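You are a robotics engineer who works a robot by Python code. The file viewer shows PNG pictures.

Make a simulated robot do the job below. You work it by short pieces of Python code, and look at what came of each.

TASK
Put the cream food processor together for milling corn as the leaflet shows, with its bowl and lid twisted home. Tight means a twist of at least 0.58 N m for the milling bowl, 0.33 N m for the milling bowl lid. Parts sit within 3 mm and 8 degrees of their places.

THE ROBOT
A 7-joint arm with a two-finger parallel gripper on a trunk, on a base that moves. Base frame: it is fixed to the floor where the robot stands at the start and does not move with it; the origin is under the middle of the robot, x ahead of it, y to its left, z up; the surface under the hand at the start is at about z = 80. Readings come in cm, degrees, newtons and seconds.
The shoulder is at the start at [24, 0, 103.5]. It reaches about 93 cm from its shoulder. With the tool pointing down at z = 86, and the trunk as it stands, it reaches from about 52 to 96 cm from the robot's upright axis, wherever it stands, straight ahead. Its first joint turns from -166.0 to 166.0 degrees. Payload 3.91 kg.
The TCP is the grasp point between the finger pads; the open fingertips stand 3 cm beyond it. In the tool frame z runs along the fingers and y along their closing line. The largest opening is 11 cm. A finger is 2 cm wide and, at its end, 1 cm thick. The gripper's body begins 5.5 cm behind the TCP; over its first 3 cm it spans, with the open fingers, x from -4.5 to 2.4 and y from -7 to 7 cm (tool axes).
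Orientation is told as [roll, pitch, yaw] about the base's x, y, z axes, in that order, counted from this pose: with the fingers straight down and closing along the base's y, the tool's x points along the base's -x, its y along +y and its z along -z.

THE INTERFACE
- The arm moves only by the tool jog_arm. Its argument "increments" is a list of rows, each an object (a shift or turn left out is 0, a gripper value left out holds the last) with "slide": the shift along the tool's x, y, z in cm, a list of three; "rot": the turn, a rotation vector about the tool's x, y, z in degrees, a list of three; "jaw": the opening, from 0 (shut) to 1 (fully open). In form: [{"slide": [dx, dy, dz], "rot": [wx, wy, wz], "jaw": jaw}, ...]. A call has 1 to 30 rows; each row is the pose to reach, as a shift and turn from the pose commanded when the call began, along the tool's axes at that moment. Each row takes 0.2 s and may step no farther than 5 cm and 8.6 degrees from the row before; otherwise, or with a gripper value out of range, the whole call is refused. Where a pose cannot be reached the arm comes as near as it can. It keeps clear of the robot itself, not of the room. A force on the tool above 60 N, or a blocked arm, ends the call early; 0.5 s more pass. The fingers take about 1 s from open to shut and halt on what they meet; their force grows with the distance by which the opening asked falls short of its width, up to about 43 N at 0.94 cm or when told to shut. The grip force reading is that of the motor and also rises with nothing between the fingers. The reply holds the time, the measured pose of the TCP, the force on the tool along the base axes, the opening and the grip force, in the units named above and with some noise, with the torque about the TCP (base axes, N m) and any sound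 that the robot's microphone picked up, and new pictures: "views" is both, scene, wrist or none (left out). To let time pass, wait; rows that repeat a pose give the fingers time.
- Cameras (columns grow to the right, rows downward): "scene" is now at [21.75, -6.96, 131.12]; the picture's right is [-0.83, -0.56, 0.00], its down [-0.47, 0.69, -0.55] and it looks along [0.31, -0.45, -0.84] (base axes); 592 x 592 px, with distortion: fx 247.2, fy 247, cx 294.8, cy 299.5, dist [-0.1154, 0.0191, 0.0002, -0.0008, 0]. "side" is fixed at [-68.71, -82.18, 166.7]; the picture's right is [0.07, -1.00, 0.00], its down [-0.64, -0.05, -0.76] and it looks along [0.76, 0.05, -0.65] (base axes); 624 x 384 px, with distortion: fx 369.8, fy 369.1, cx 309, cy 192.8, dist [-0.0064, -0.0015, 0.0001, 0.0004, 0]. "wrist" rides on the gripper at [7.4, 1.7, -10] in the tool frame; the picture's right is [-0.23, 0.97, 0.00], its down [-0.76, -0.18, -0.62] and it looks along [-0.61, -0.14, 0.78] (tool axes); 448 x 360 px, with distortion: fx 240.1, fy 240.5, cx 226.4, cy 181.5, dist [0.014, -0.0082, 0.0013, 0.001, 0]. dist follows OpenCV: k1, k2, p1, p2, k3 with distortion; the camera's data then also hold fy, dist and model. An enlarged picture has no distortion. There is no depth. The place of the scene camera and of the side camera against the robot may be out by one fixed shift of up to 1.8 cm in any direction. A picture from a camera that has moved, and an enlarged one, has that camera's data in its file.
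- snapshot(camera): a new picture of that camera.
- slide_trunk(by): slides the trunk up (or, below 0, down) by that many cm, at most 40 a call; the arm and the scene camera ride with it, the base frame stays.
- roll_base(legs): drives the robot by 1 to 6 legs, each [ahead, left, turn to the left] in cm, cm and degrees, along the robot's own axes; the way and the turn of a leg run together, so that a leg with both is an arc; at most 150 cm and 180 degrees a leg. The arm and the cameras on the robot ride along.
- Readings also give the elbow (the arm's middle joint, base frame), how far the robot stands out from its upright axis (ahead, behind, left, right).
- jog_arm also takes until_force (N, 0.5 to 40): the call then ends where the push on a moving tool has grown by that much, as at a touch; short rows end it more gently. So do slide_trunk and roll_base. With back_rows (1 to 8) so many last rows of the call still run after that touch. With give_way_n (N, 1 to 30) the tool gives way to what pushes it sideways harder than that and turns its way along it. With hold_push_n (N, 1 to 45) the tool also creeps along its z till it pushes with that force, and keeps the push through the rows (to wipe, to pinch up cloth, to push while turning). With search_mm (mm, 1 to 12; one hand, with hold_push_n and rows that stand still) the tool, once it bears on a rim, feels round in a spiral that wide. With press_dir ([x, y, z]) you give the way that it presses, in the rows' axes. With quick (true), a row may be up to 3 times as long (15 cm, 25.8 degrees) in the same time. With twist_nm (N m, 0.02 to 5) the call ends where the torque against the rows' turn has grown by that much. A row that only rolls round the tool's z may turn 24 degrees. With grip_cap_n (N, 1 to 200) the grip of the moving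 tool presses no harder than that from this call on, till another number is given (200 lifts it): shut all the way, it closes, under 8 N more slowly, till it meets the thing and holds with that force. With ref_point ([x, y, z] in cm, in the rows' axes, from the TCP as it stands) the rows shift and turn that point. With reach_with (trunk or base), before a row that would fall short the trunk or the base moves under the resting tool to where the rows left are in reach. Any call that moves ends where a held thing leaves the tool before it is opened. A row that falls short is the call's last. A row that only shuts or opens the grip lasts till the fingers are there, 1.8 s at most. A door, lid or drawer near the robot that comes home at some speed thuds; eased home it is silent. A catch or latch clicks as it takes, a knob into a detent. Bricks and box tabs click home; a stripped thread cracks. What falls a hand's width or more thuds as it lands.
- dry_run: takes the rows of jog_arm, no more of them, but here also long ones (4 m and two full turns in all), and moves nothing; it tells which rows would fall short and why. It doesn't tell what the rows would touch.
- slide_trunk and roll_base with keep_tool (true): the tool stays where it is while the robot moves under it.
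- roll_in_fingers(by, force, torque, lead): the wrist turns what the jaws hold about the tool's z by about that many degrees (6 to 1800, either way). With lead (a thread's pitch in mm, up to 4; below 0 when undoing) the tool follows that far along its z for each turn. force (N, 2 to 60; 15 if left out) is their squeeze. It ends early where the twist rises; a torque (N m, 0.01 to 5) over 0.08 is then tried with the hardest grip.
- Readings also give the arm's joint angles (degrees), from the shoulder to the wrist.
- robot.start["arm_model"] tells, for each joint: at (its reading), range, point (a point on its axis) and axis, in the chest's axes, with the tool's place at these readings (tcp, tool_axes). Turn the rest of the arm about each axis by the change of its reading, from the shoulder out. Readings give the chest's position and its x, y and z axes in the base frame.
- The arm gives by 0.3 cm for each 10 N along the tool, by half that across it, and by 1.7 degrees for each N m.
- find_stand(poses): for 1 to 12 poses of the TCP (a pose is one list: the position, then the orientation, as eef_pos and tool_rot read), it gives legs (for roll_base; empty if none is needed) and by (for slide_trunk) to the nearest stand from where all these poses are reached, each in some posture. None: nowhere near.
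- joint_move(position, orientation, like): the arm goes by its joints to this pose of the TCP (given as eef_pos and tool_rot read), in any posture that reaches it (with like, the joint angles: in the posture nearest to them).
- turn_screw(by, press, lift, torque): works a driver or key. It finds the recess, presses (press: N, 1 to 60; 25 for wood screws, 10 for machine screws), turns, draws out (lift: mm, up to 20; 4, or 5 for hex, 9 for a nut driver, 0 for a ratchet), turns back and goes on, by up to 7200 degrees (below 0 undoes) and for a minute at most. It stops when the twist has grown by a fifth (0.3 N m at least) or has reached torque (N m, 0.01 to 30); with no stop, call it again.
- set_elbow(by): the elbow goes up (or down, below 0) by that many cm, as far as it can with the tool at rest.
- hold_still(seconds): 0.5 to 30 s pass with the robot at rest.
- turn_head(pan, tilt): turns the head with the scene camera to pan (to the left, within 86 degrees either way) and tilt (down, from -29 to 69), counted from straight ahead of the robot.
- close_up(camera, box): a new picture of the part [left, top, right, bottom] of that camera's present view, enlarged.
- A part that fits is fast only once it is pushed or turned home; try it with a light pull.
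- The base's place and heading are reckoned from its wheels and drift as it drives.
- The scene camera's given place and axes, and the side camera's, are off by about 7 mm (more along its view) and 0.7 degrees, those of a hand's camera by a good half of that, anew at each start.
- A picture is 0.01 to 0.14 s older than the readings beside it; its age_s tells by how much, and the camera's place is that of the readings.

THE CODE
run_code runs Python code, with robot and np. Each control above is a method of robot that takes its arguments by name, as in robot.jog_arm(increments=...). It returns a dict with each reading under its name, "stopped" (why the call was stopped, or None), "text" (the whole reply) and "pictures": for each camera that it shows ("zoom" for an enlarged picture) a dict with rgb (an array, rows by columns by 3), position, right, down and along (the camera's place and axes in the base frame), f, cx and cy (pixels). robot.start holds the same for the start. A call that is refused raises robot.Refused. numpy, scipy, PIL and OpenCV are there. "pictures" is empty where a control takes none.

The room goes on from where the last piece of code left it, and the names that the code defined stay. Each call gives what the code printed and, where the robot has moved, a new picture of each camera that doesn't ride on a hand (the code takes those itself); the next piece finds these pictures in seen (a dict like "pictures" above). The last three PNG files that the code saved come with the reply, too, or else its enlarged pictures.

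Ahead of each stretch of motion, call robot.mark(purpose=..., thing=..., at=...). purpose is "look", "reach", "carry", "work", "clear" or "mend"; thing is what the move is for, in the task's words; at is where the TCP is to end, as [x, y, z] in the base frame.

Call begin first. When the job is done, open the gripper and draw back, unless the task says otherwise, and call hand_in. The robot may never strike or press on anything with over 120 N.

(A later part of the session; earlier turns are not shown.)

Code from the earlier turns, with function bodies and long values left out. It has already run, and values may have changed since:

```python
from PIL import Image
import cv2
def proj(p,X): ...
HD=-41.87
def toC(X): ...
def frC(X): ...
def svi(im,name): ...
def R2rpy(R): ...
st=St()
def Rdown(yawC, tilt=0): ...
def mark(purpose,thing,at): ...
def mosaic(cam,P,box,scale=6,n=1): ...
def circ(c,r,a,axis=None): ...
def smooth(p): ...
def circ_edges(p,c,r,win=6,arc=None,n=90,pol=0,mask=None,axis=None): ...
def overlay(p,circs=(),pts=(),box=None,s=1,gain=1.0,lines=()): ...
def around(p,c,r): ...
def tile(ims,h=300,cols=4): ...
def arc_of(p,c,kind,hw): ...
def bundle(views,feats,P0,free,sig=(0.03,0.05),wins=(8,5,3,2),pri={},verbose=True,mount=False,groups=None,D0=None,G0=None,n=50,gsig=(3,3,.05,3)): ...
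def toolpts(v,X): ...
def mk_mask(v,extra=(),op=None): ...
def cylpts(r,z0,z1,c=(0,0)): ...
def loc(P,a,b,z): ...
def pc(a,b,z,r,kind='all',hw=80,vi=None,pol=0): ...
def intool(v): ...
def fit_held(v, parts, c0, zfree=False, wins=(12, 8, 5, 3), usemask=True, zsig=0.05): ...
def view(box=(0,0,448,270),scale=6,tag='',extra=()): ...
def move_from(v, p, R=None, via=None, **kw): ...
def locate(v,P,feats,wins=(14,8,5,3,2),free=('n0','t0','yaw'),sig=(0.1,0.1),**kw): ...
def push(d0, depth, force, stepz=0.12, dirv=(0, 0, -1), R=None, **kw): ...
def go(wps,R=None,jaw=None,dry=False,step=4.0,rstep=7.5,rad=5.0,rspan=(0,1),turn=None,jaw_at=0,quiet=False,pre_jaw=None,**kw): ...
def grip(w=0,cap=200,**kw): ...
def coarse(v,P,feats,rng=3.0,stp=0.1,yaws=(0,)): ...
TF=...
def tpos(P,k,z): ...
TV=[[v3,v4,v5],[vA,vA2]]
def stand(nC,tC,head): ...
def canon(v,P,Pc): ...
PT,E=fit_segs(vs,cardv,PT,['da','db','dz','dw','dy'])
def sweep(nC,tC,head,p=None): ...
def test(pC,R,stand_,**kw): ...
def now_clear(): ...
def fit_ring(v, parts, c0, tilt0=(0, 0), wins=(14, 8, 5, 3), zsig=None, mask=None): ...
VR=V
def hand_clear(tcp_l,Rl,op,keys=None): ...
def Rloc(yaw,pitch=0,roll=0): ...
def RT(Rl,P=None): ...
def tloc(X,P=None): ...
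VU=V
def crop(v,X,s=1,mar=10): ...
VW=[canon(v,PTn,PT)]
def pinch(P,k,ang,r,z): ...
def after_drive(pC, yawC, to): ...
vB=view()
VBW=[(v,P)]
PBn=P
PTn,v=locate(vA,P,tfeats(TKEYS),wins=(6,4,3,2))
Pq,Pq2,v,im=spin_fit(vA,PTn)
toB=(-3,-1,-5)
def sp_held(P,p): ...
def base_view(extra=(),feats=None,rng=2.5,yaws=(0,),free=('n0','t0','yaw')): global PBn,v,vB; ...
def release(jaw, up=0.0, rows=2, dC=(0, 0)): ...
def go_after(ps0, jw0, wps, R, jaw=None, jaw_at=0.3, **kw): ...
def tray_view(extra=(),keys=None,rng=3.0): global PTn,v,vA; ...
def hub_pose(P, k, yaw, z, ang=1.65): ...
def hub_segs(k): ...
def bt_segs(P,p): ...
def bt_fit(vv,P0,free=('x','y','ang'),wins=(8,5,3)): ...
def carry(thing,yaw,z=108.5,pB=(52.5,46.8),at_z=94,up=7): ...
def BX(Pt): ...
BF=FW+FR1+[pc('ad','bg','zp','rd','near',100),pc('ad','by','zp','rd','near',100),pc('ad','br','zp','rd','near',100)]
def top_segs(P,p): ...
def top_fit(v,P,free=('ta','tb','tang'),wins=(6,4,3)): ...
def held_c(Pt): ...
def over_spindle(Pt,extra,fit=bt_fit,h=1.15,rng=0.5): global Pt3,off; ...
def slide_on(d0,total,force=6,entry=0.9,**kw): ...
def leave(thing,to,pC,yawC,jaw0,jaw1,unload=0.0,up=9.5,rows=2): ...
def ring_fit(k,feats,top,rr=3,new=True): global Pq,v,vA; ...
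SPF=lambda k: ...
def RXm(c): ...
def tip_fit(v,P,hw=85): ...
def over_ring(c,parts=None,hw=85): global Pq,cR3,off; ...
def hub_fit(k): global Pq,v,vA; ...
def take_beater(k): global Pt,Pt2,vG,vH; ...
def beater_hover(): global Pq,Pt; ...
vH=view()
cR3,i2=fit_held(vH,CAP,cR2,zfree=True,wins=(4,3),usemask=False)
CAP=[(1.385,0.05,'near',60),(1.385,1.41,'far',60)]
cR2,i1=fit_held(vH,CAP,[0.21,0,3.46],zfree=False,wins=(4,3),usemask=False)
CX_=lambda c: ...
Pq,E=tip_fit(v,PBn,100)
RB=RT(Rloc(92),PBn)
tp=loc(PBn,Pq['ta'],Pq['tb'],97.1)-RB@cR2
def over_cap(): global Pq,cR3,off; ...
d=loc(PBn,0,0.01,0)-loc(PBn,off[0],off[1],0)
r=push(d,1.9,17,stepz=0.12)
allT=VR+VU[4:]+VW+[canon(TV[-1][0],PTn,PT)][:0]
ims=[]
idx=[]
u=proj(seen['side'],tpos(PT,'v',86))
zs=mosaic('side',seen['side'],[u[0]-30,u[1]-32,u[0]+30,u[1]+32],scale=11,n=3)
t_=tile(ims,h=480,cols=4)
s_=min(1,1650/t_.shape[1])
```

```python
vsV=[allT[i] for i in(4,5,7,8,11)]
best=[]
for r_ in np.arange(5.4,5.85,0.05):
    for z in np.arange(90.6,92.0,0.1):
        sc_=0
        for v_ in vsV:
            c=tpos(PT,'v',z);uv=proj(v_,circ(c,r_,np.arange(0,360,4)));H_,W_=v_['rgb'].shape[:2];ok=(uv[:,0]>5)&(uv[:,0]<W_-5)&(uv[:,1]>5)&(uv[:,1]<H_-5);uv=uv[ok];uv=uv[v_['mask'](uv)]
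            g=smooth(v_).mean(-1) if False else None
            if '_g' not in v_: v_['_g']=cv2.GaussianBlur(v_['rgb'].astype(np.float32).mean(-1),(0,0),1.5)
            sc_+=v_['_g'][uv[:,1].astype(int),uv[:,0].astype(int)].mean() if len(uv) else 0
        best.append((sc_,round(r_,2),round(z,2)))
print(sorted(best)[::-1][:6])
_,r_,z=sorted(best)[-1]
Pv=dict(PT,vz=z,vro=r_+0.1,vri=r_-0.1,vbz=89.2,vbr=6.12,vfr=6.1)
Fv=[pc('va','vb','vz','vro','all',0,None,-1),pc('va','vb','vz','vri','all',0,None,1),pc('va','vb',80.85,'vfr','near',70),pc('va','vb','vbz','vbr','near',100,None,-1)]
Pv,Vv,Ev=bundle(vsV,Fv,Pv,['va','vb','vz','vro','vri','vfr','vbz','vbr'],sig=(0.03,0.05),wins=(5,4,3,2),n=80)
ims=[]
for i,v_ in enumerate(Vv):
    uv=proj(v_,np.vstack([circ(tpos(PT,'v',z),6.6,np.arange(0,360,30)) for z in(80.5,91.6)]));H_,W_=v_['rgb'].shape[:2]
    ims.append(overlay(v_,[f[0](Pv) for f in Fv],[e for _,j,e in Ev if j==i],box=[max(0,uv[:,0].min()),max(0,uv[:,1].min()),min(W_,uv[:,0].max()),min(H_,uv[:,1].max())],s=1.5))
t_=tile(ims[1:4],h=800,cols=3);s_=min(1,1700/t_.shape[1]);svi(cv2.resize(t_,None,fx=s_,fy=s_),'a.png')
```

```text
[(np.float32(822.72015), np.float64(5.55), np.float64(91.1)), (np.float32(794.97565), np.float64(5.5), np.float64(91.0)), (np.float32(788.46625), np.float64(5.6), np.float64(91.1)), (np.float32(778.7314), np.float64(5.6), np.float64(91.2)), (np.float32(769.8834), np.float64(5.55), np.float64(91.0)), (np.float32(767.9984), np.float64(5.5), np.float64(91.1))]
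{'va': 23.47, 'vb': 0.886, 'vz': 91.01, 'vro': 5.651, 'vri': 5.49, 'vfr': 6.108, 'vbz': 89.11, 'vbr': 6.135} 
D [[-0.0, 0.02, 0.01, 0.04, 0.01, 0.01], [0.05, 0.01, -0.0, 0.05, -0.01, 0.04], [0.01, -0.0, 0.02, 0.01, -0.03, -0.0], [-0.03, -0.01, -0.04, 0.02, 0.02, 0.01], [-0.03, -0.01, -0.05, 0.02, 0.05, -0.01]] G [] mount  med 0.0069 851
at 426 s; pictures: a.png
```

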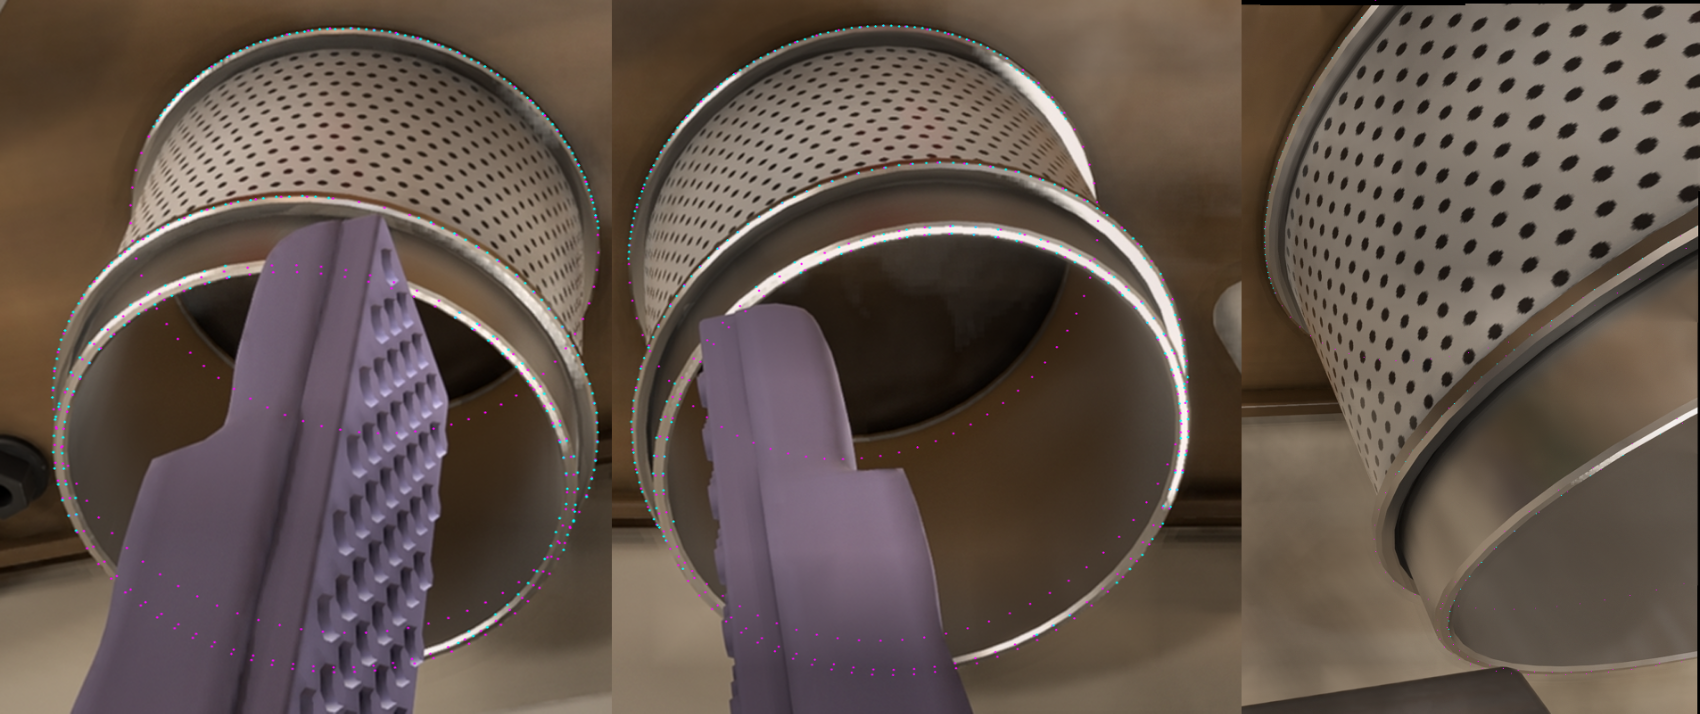

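```python
for k in('va','vb','vz','vro','vri','vfr','vbz','vbr'): PT[k]=PTn[k]=Pv[k]
TF['v']=[pc('va','vb','vz','vro','all',0,None,-1),pc('va','vb',80.85,'vfr','near',70),pc('va','vb','vbz','vbr','near',100,None,-1)]
for to in[(-2,-52,-55),(-2,-56,-55),(-2,-48,-60),(-3,-58,-50)]: test([73.7,-68.3,92.8],Rdown(60),to,qs=np.array([-55,97,98,100,85,82,40.]))
print(hand_clear(np.array([18.65,3.7,92.78]),Rloc(60),2.5,['wall','sill','lid','funnel']))
```

```text
(-2, -52, -55) q [-49, 97, 98, 96, 84, 82, 61] err 0.00 elbow [ 52. -39. 118.] {'upper': 6.1, 'fore': 6.4, 'hand': 25.6, 'cam': 33.1}
(-2, -56, -55) q [-54, 97, 97, 97, 84, 82, 64] err 0.00 elbow [ 51. -41. 118.] {'upper': 7.1, 'fore': 7.4, 'hand': 25.6, 'cam': 33.1}
(-2, -48, -60) q [-51, 97, 98, 94, 83, 82, 60] err 0.00 elbow [ 53. -39. 118.] {'upper': 5.8, 'fore': 6.1, 'hand': 25.6, 'cam': 33.1}
(-3, -58, -50) q [-48, 97, 98, 96, 84, 82, 65] err 0.00 elbow [ 50. -41. 118.] {'upper': 7.3, 'fore': 7.5, 'hand': 25.6, 'cam': 33.1}
{'wall': 5.76, 'sill': 1.29, 'funnel': 18.26, 'lid': 10.2}
at 426 s; pictures: none, as the robot has not moved
```

```python
toV=(-3,-55,-53)
leave('green cap',toV,[69.5,-68,109.5],61,3.8,3.0,unload=0.55,up=5)
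im=base_view(rng=0.5);VBW.append((v,dict(PBn)));svi(im,'b.png')
mark('reach','sieve',pinch(PTn,'v',150,5.57,92.78))
r=stand(*toV)
TKEYS=['rr','rri','v']
svi(tray_view(),'a.png');VW.append(canon(v,PTn,PT));now_clear()
```

```text
t=428.2 posC [ 48.79  47.81 109.4 ] elb [ 13.  50. 126.] F_C [-0.1 -0.1 -0.3] M_C [ 0.01  0.02 -0.01] open 2.99 grip 0.1 q [-54, 109, 83, 99, 70, 94, 62] trunk 2.7
    cam-pose [ 48.837  47.884 109.469] [ -0.078   0.185 109.6  ] err [-0.134  0.401 -0.031] [-0.2 -0.  -0.3]
swing: max n 75.2, nearest to leaflet top 11.5, end [ 69.6 -67.4]
coarse [ 4.3 -0.  -0.1  0. ]
{'n0': 47.413, 't0': 49.215, 'yaw': 1.96} 
D [[0.0, 0.0, -0.03, -0.01, -0.11, -0.0]] G [] mount  med 0.0067 486
peak n 2.6
t=433.0 posC [ 64.97 -67.41 109.3 ] elb [ 43. -39. 126.] F_C [-0.1 -0.1 -0.3] M_C [0.   0.01 0.03] open 2.99 grip 0.0 q [-54, 109, 83, 99, 70, 94, 62] trunk 2.7
    cam-pose [ 65.006 -67.313 109.35 ] [-0.102  0.179 60.341] err [ 0.217  0.363 -0.031] [-0.13  0.15 -0.3 ]
baseC [ -7.764 -54.819] -52.9
coarse [ 4.09 -0.4   0.7   0.  ]
{'n0': 50.212, 't0': -69.83, 'yaw': 0.791} 
D [[-0.0, -0.0, 0.06, 0.05, 0.01, 0.0]] G [] mount  med 0.011 264
clear {'upper': 15.6, 'fore': 16.5, 'hand': 26.2, 'cam': 35.8}
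at 433 s; pictures: scene, side, b.png, a.png
```

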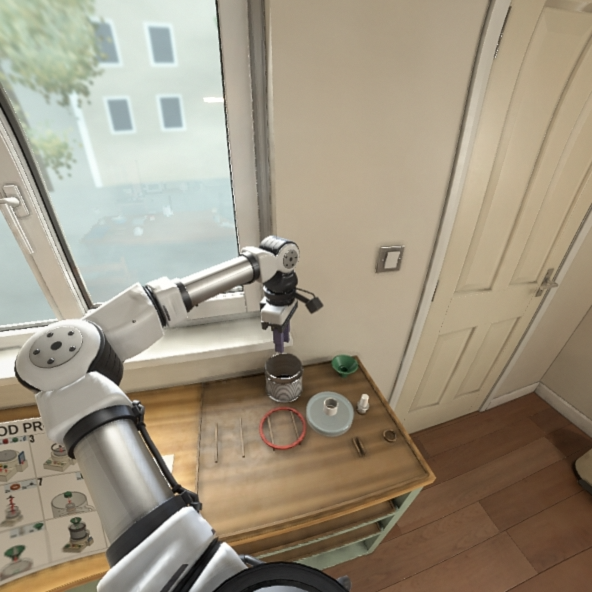

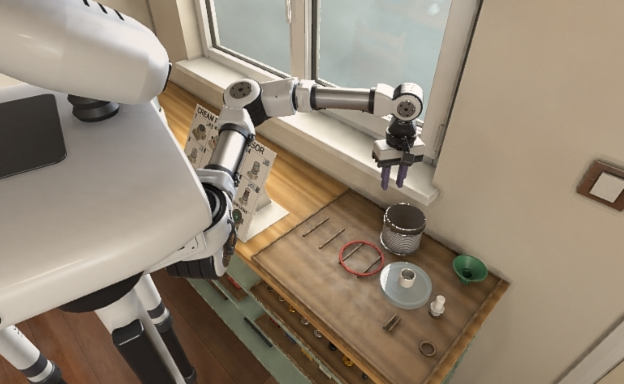

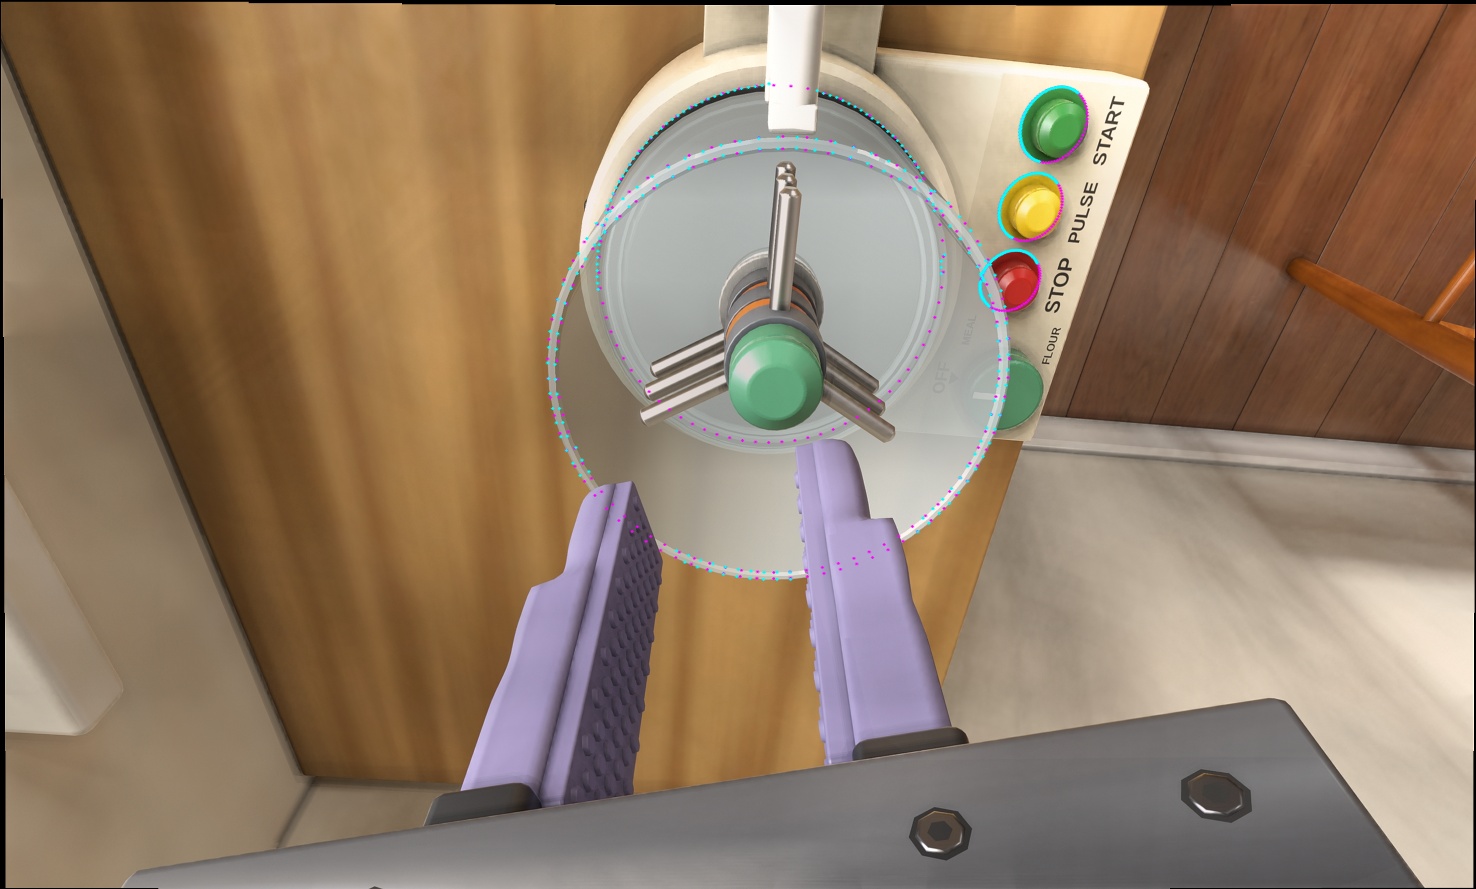

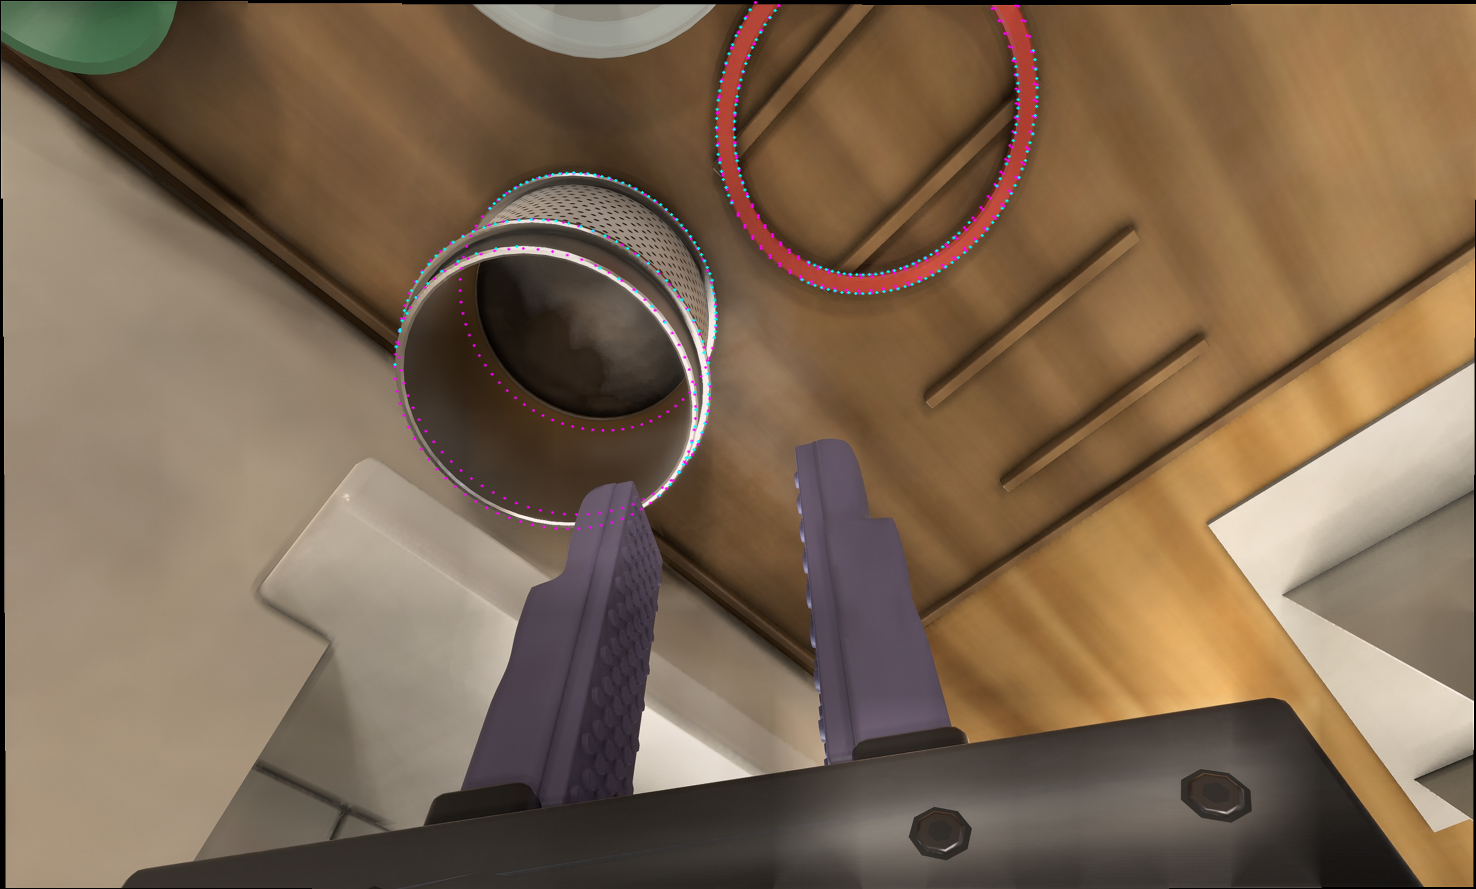

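```python
RG=RT(Rloc(60));G=pinch(PTn,'v',150,5.57,92.78)
r=move_from(v,G+[0,0,2.0],RG,via=[G+[0,0,8]+frC([-0.8,0,0])],step=3.5);now_clear()
vA=view()
Fv=[pc('va','vb','vz','vro','far',110),pc('va','vb',80.85,'vfr','near',60),pc('va','vb','vbz','vbr','near',80)]
Pc_=coarse(vA,PTn,Fv,rng=0.6,stp=0.04);Pq,v=locate(vA,Pc_,Fv,wins=(5,4,3),free=('n0','t0'),sig=(0.03,0.03),n=90)
svi(overlay(v,[f[0](Pq) for f in Fv]+[(tpos(Pq,'v',91.0),5.45)],v['E'],box=[0,100,1700,1616],s=0.95),'a.png')
```

```text
t=435.4 posC [ 68.7  -66.09  94.67] elb [ 45. -39. 119.] F_C [-0.5 -1.1  0.3] M_C [-0.01  0.01  0.02] open 2.99 grip 0.0 q [-52, 98, 96, 96, 82, 84, 65] trunk 2.7
    cam-pose [ 68.745 -66.013  94.837] [ 0.113  0.309 60.682] err [0.141 0.214 0.065] [-0.08  0.48 -0.41]
clear {'upper': 8.1, 'fore': 8.4, 'hand': 25.5, 'cam': 33.0}
coarse [ 5.1  -0.16  0.    0.  ]
{'n0': 50.076, 't0': -69.823} 
D [[-0.0, -0.0, 0.04, -0.02, -0.05, -0.0]] G [] mount  med 0.012 243
at 435 s; pictures: scene, side, a.png
```

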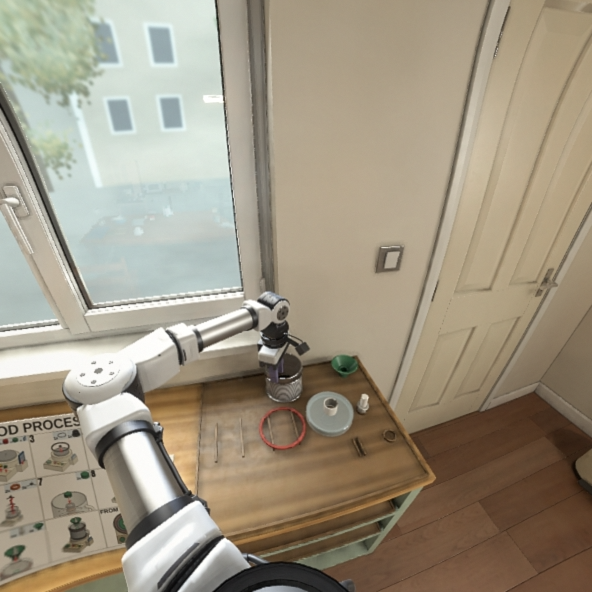

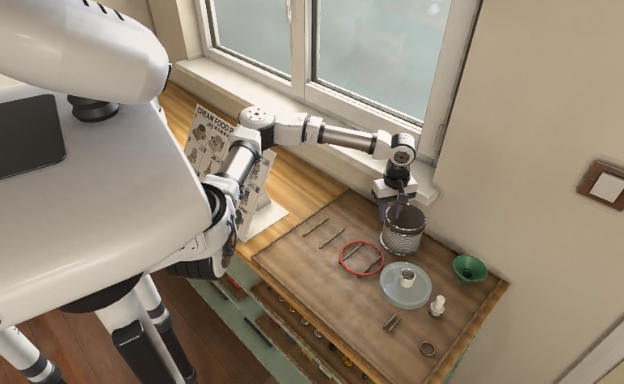

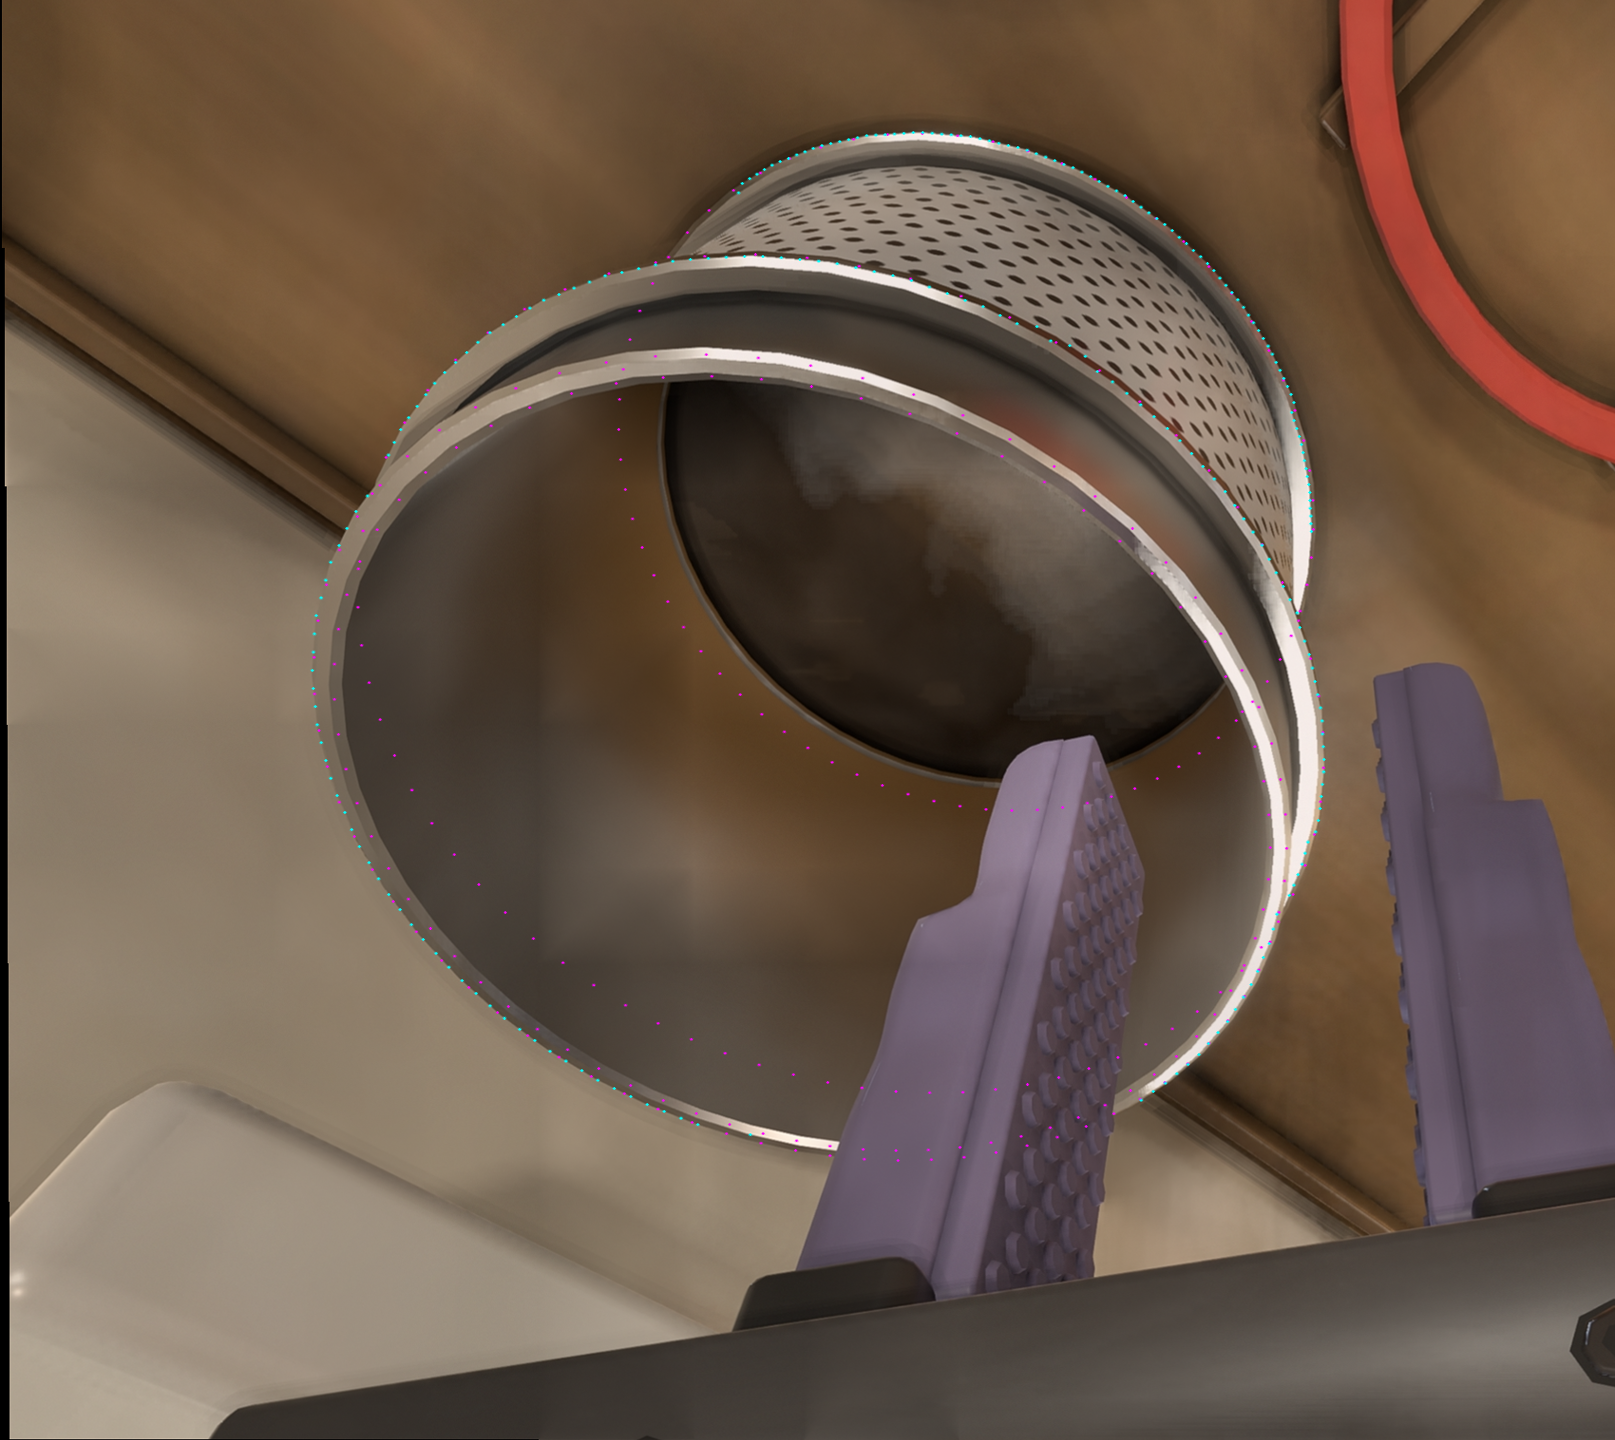

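```python
Fv=[pc('va','vb','vz','vro','far',110),pc('va','vb','vz','vri','near',70),pc('va','vb','vz','vro','near',60,None,-1),pc('va','vb',80.85,'vfr','near',60),pc('va','vb','vbz','vbr','near',80),pc('va','vb',80.85,'vfi','far',60)]
Pv,Vv,Ev=bundle([v],Fv,dict(Pq,vz=90.95,vro=5.69,vri=5.44,vfi=5.44),['n0','t0','vz','vro','vri','vbz','vbr','vfi'],sig=(0.01,0.01),wins=(5,4,3,2),n=90)
v=Vv[0];Pq=Pv
svi(overlay(v,[f[0](Pq) for f in Fv],[e for _,_,e in Ev],box=[250,150,1500,1400],s=1.25),'a.png')
```

```text
{'n0': 50.063, 't0': -69.819, 'vz': 90.975, 'vro': 5.692, 'vri': 5.463, 'vbz': 89.158, 'vbr': 6.12, 'vfi': 5.436} 
D [[0.0, -0.0, -0.0, -0.0, 0.0, -0.0]] G [] mount  med 0.0051 489
at 435 s; pictures: a.png
```

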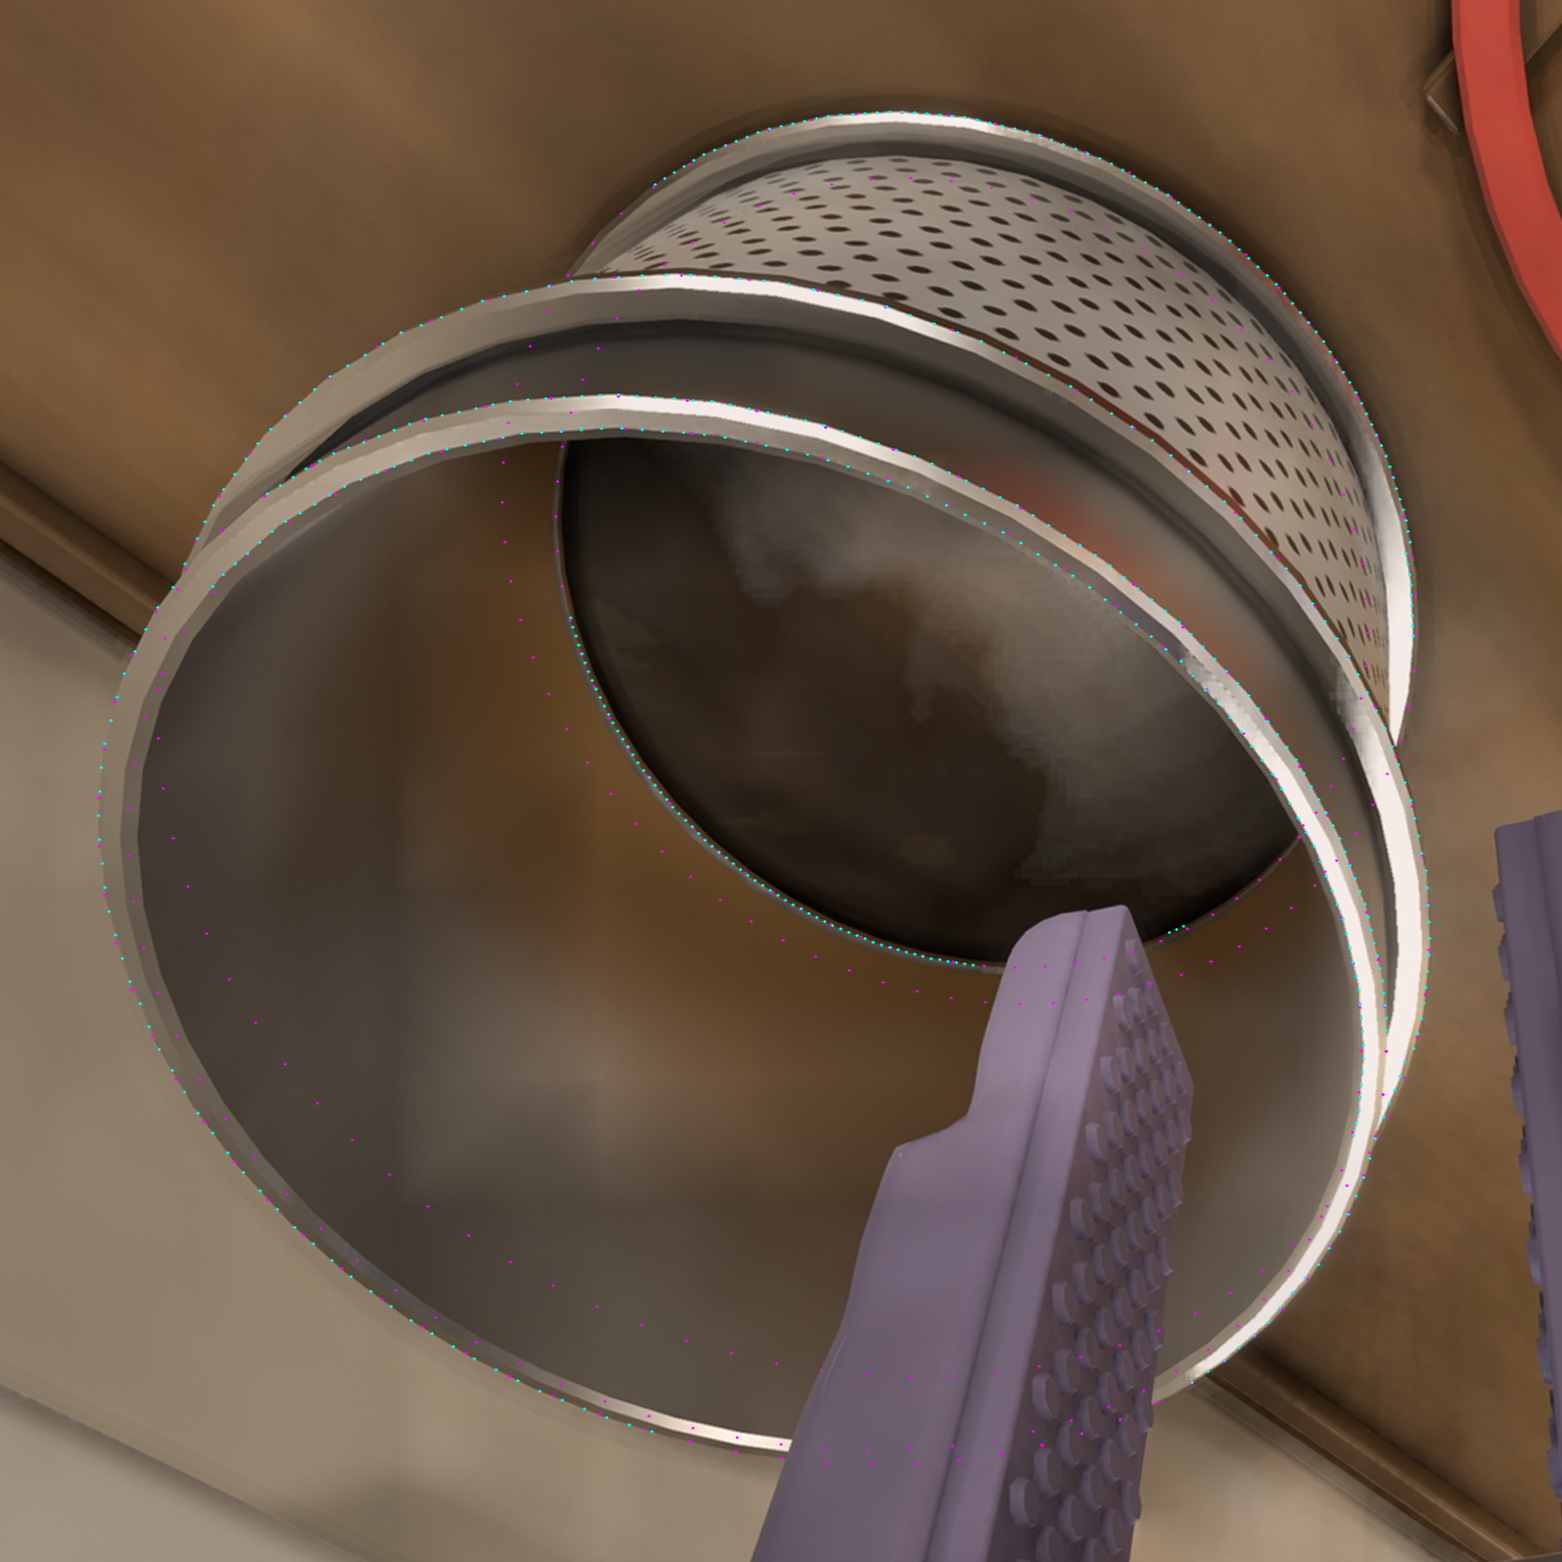

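```python
G=pinch(Pq,'v',150,5.55,92.75)
r=move_from(v,G,RG,step=1.0,jaw=1.6)
r=grip(0,200)
SVE=[(5.692,10.205,'far',105),(5.692,10.205,'near',55,-1),(6.108,0.08,'near',60),(6.12,8.39,'near',75),(5.436,0.08,'far',55)]
def held_ring(vv,parts,c0,t0=(0,0),rng=0.5,wins=(5,4,3)):
    q=intool(vv);smooth(q);mk=mk_mask(dict(vv))['mask'];best=None
    for dx in np.arange(-rng,rng+0.01,0.08):
        c=(np.array(c0)+[dx,0,0])*[1,-1,-1]
        n_=sum(len(circ_edges(q,c+[0,0,p_[1]],p_[0],4,arc_of(q,c,p_[2],p_[3]),n=40,mask=mk)) for p_ in parts)
        if best is None or n_>best[0]: best=(n_,c*[1,-1,-1])
    return fit_ring(vv,parts,best[1],tilt0=t0,wins=wins)
vG=view();c0=vG['tR'].T@(tpos(Pq,'v',80.77)-vG['tp']);print(c0)
cV,aV,tV,im=held_ring(vG,SVE,c0,wins=(8,5,4,3));svi(im,'a.png')
```

```text
t=436.5 posC [ 68.77 -66.06  92.69] elb [ 45. -39. 118.] F_C [-0.8  0.3  0.7] M_C [-0.01 -0.03 -0.01] open 1.56 grip 0.0 q [-52, 97, 97, 96, 84, 82, 65] trunk 2.7
    cam-pose [ 68.872 -65.851  92.648] [ 0.124 -0.248 60.629] err [ 0.321  0.233 -0.062] [ 0.1   0.24 -0.57]
t=437.3 posC [ 68.63 -65.92  92.75] elb [ 45. -39. 118.] F_C [ 0.3 -1.9 -0.5] M_C [ 0.08  0.12 -0.05] open 0.33 grip 43.1 q [-52, 97, 97, 96, 84, 82, 65] trunk 2.7
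     {'mean force': [-0.43, -0.28, 0.45]}
    cam-pose [ 68.71  -65.861  92.769] [-0.062 -0.44  60.555] err [0.16  0.223 0.059] [-0.01  0.   -0.64]
[ 0.086 -5.544 11.997]
centre [-0.052 -5.514 12.017] tilt [-0.03 -0.3 ] med 0.0041 [45, 51, 65, 52, 63]
at 437 s; pictures: scene, side, a.png
```

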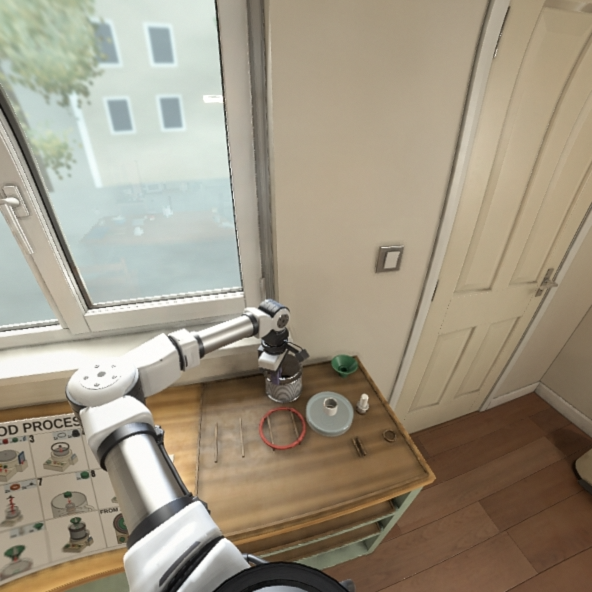

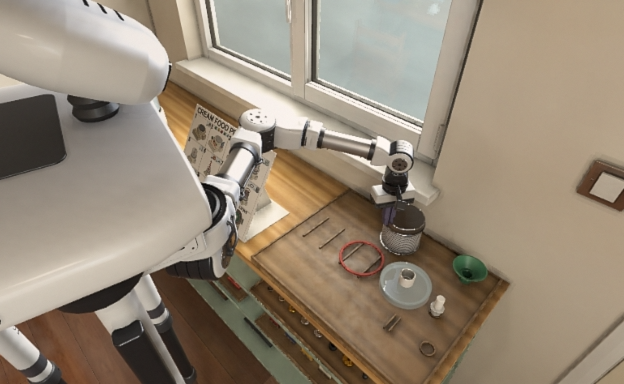

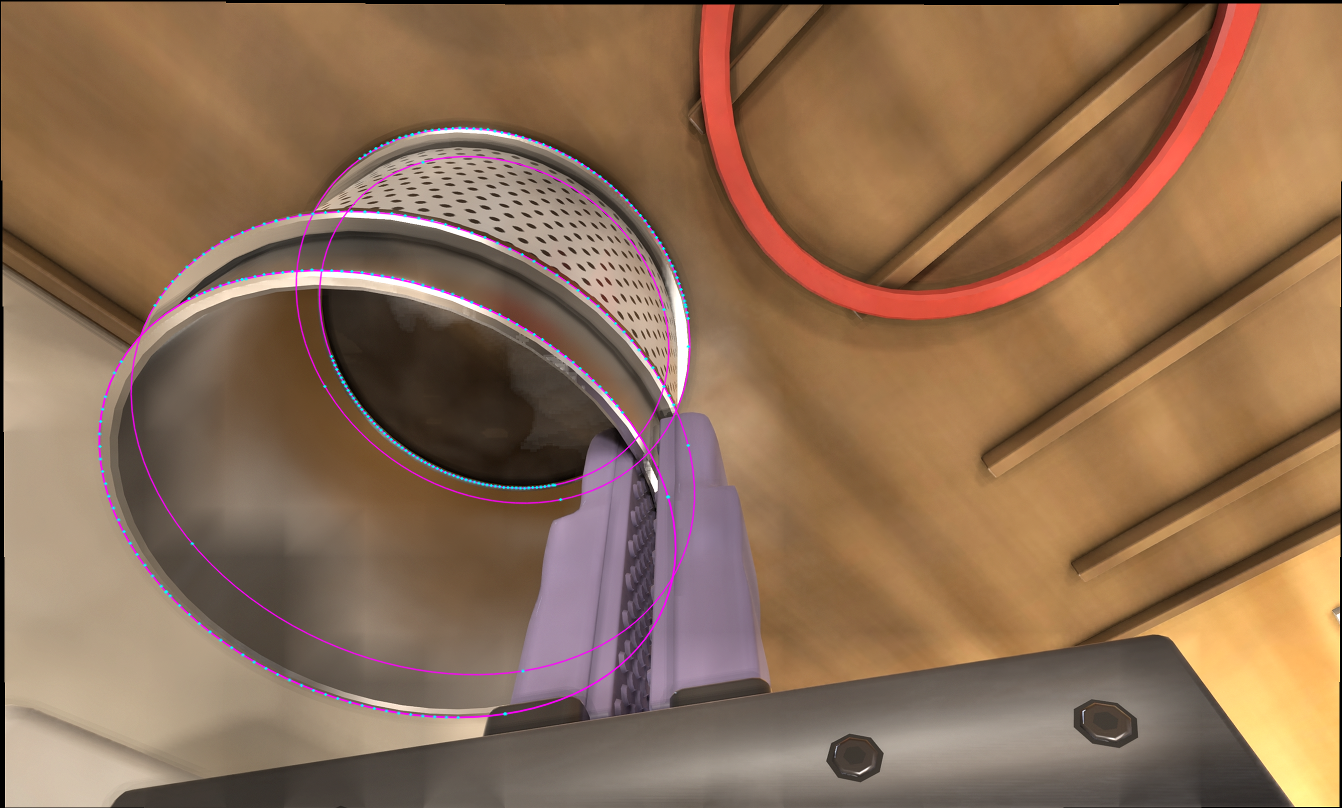

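```python
top,yw=after_drive([47.8,45.6,120],110,toB);print(toC(top)-toC(st.cp),yw)
p=st.cp.copy();mark('carry','sieve',loc(PBn,-5.25,-1.8,101.3))
wps=[p+[0,0,2.0],p+frC([-5.8,0,4.0]),p+frC([-6.5,0.5,14]),top]
r=go(wps,Rdown(yw),step=3.0,rspan=(0.5,1));TKEYS.remove('v')
sweep(*toB);now_clear()
vH=view();cV,aV,tV,im=held_ring(vH,SVE,cV,tV,rng=0.16,wins=(8,5,4,3));svi(im,'a.png')
```

```text
[-7.706  4.681 27.29 ] 61.20896041728252
t=440.1 posC [ 61.12 -61.11 120.02] elb [ 37. -36. 131.] F_C [ 0.   0.1 -9.3] M_C [ 0.24  0.45 -0.03] open 0.38 grip 43.5 q [-65, 116, 71, 98, 61, 104, 68] trunk 2.7
    cam-pose [ 61.124 -60.9   119.998] [ 0.426 -0.08  60.61 ] err [ 0.28   0.503 -0.002] [ 0.43  0.06 -0.6 ]
swing: max n 70.1, nearest to leaflet top 6.4, end [47.2 46.2]
clear {'upper': 22.0, 'fore': 22.7, 'hand': 24.2, 'cam': 35.1}
centre [-0.037 -5.424 12.094] tilt [-0.63 -0.35] med 0.0059 [42, 51, 67, 52, 44]
at 440 s; pictures: scene, side, a.png
```

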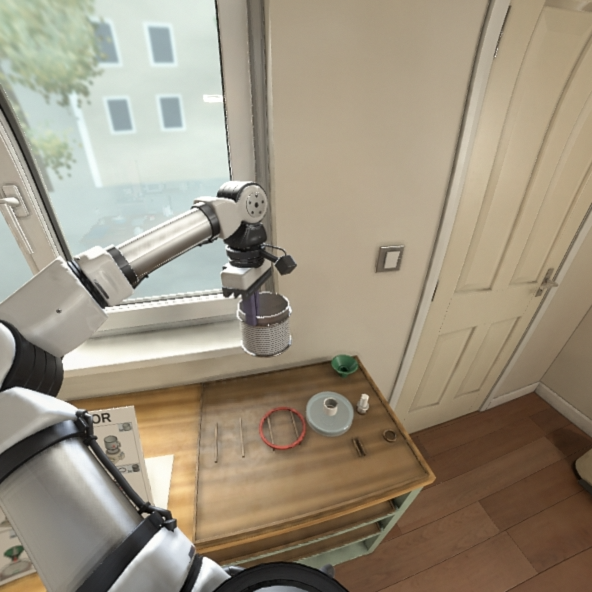

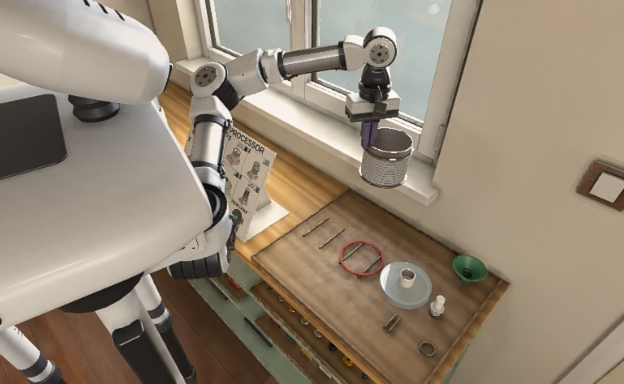

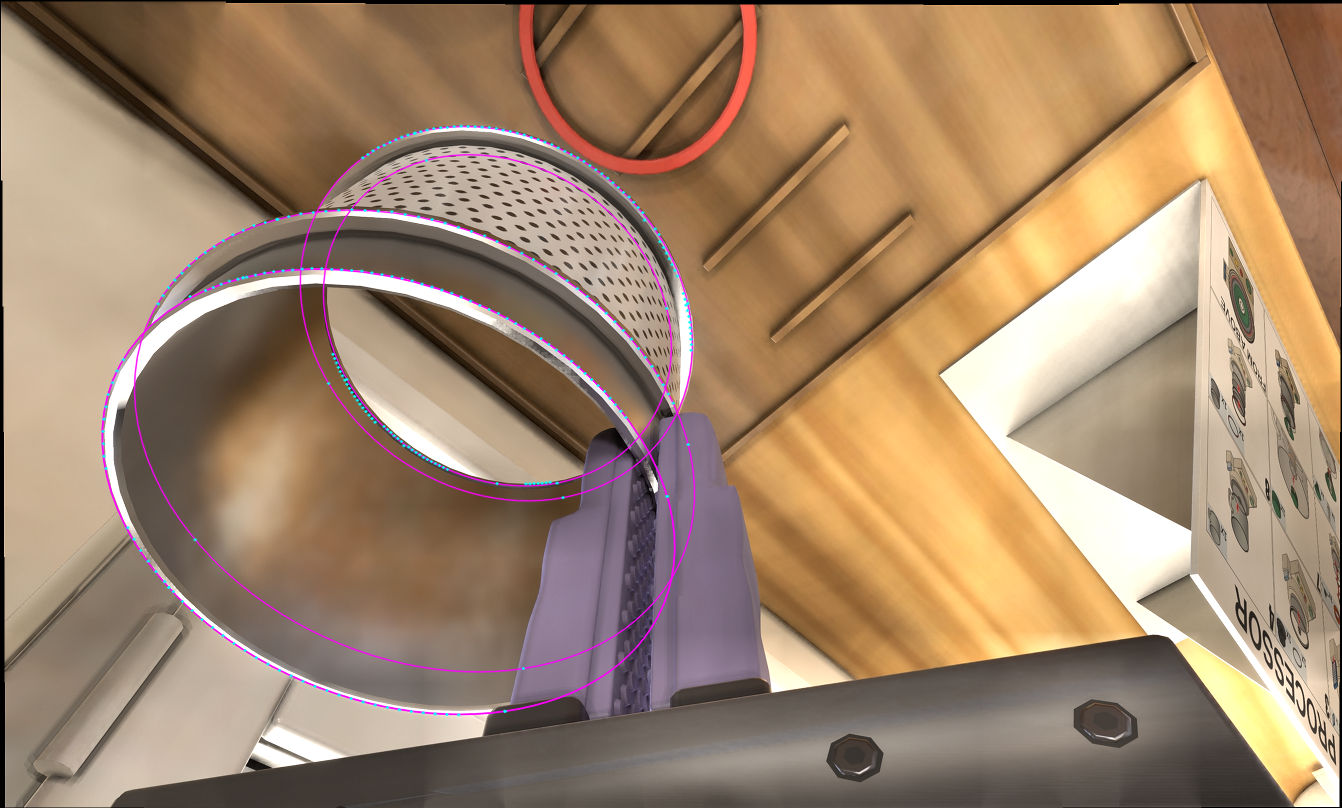

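```python
import inspect
print(BF)
sweep(*toB)
```

```text
[(<function pc.<locals>.<lambda> at 0x7f16fe74d080>, 'all', 80, None, 0), (<function pc.<locals>.<lambda> at 0x7f16fe74d300>, 'all', 80, None, 0), (<function pc.<locals>.<lambda> at 0x7f16fe76a5c0>, 'near', 90, None, 1), (<function pc.<locals>.<lambda> at 0x7f16ff217c40>, 'near', 100, None, 0), (<function pc.<locals>.<lambda> at 0x7f16ff217ce0>, 'near', 100, None, 0), (<function pc.<locals>.<lambda> at 0x7f16fe987740>, 'near', 100, None, 0)]
swing: max n 70.1, nearest to leaflet top 6.4, end [47.2 46.2]
at 440 s; pictures: none, as the robot has not moved
```

```python
r=stand(*toB)
q=view()
cV2,aV2,tV2,im=held_ring(q,SVE,cV,tV,rng=0.16,wins=(8,5,4,3))
svi(im,'a.png') if False else None
Image.fromarray(np.asarray(im)).save('a.png') if not hasattr(im,'save') else im.save('a.png')
```

```text
peak n 3.1
t=445.0 posC [ 44.35  46.66 119.93] elb [ 10.  46. 130.] F_C [ 0.1 -0.4 -9.1] M_C [-0.14  0.48  0.01] open 0.38 grip 43.2 q [-65, 115, 71, 98, 61, 103, 67] trunk 2.7
    cam-pose [ 44.446  46.68  119.981] [ -0.003   0.224 107.507] err [-0.176  0.548 -0.005] [ 0.25  0.35 -0.6 ]
baseC [-6.978 -0.05 ] -6.1
centre [-0.137 -5.482 12.119] tilt [-0.19 -0.13] med 0.0078 [39, 28, 70, 39, 61]
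at 445 s; pictures: scene, side, a.png
```

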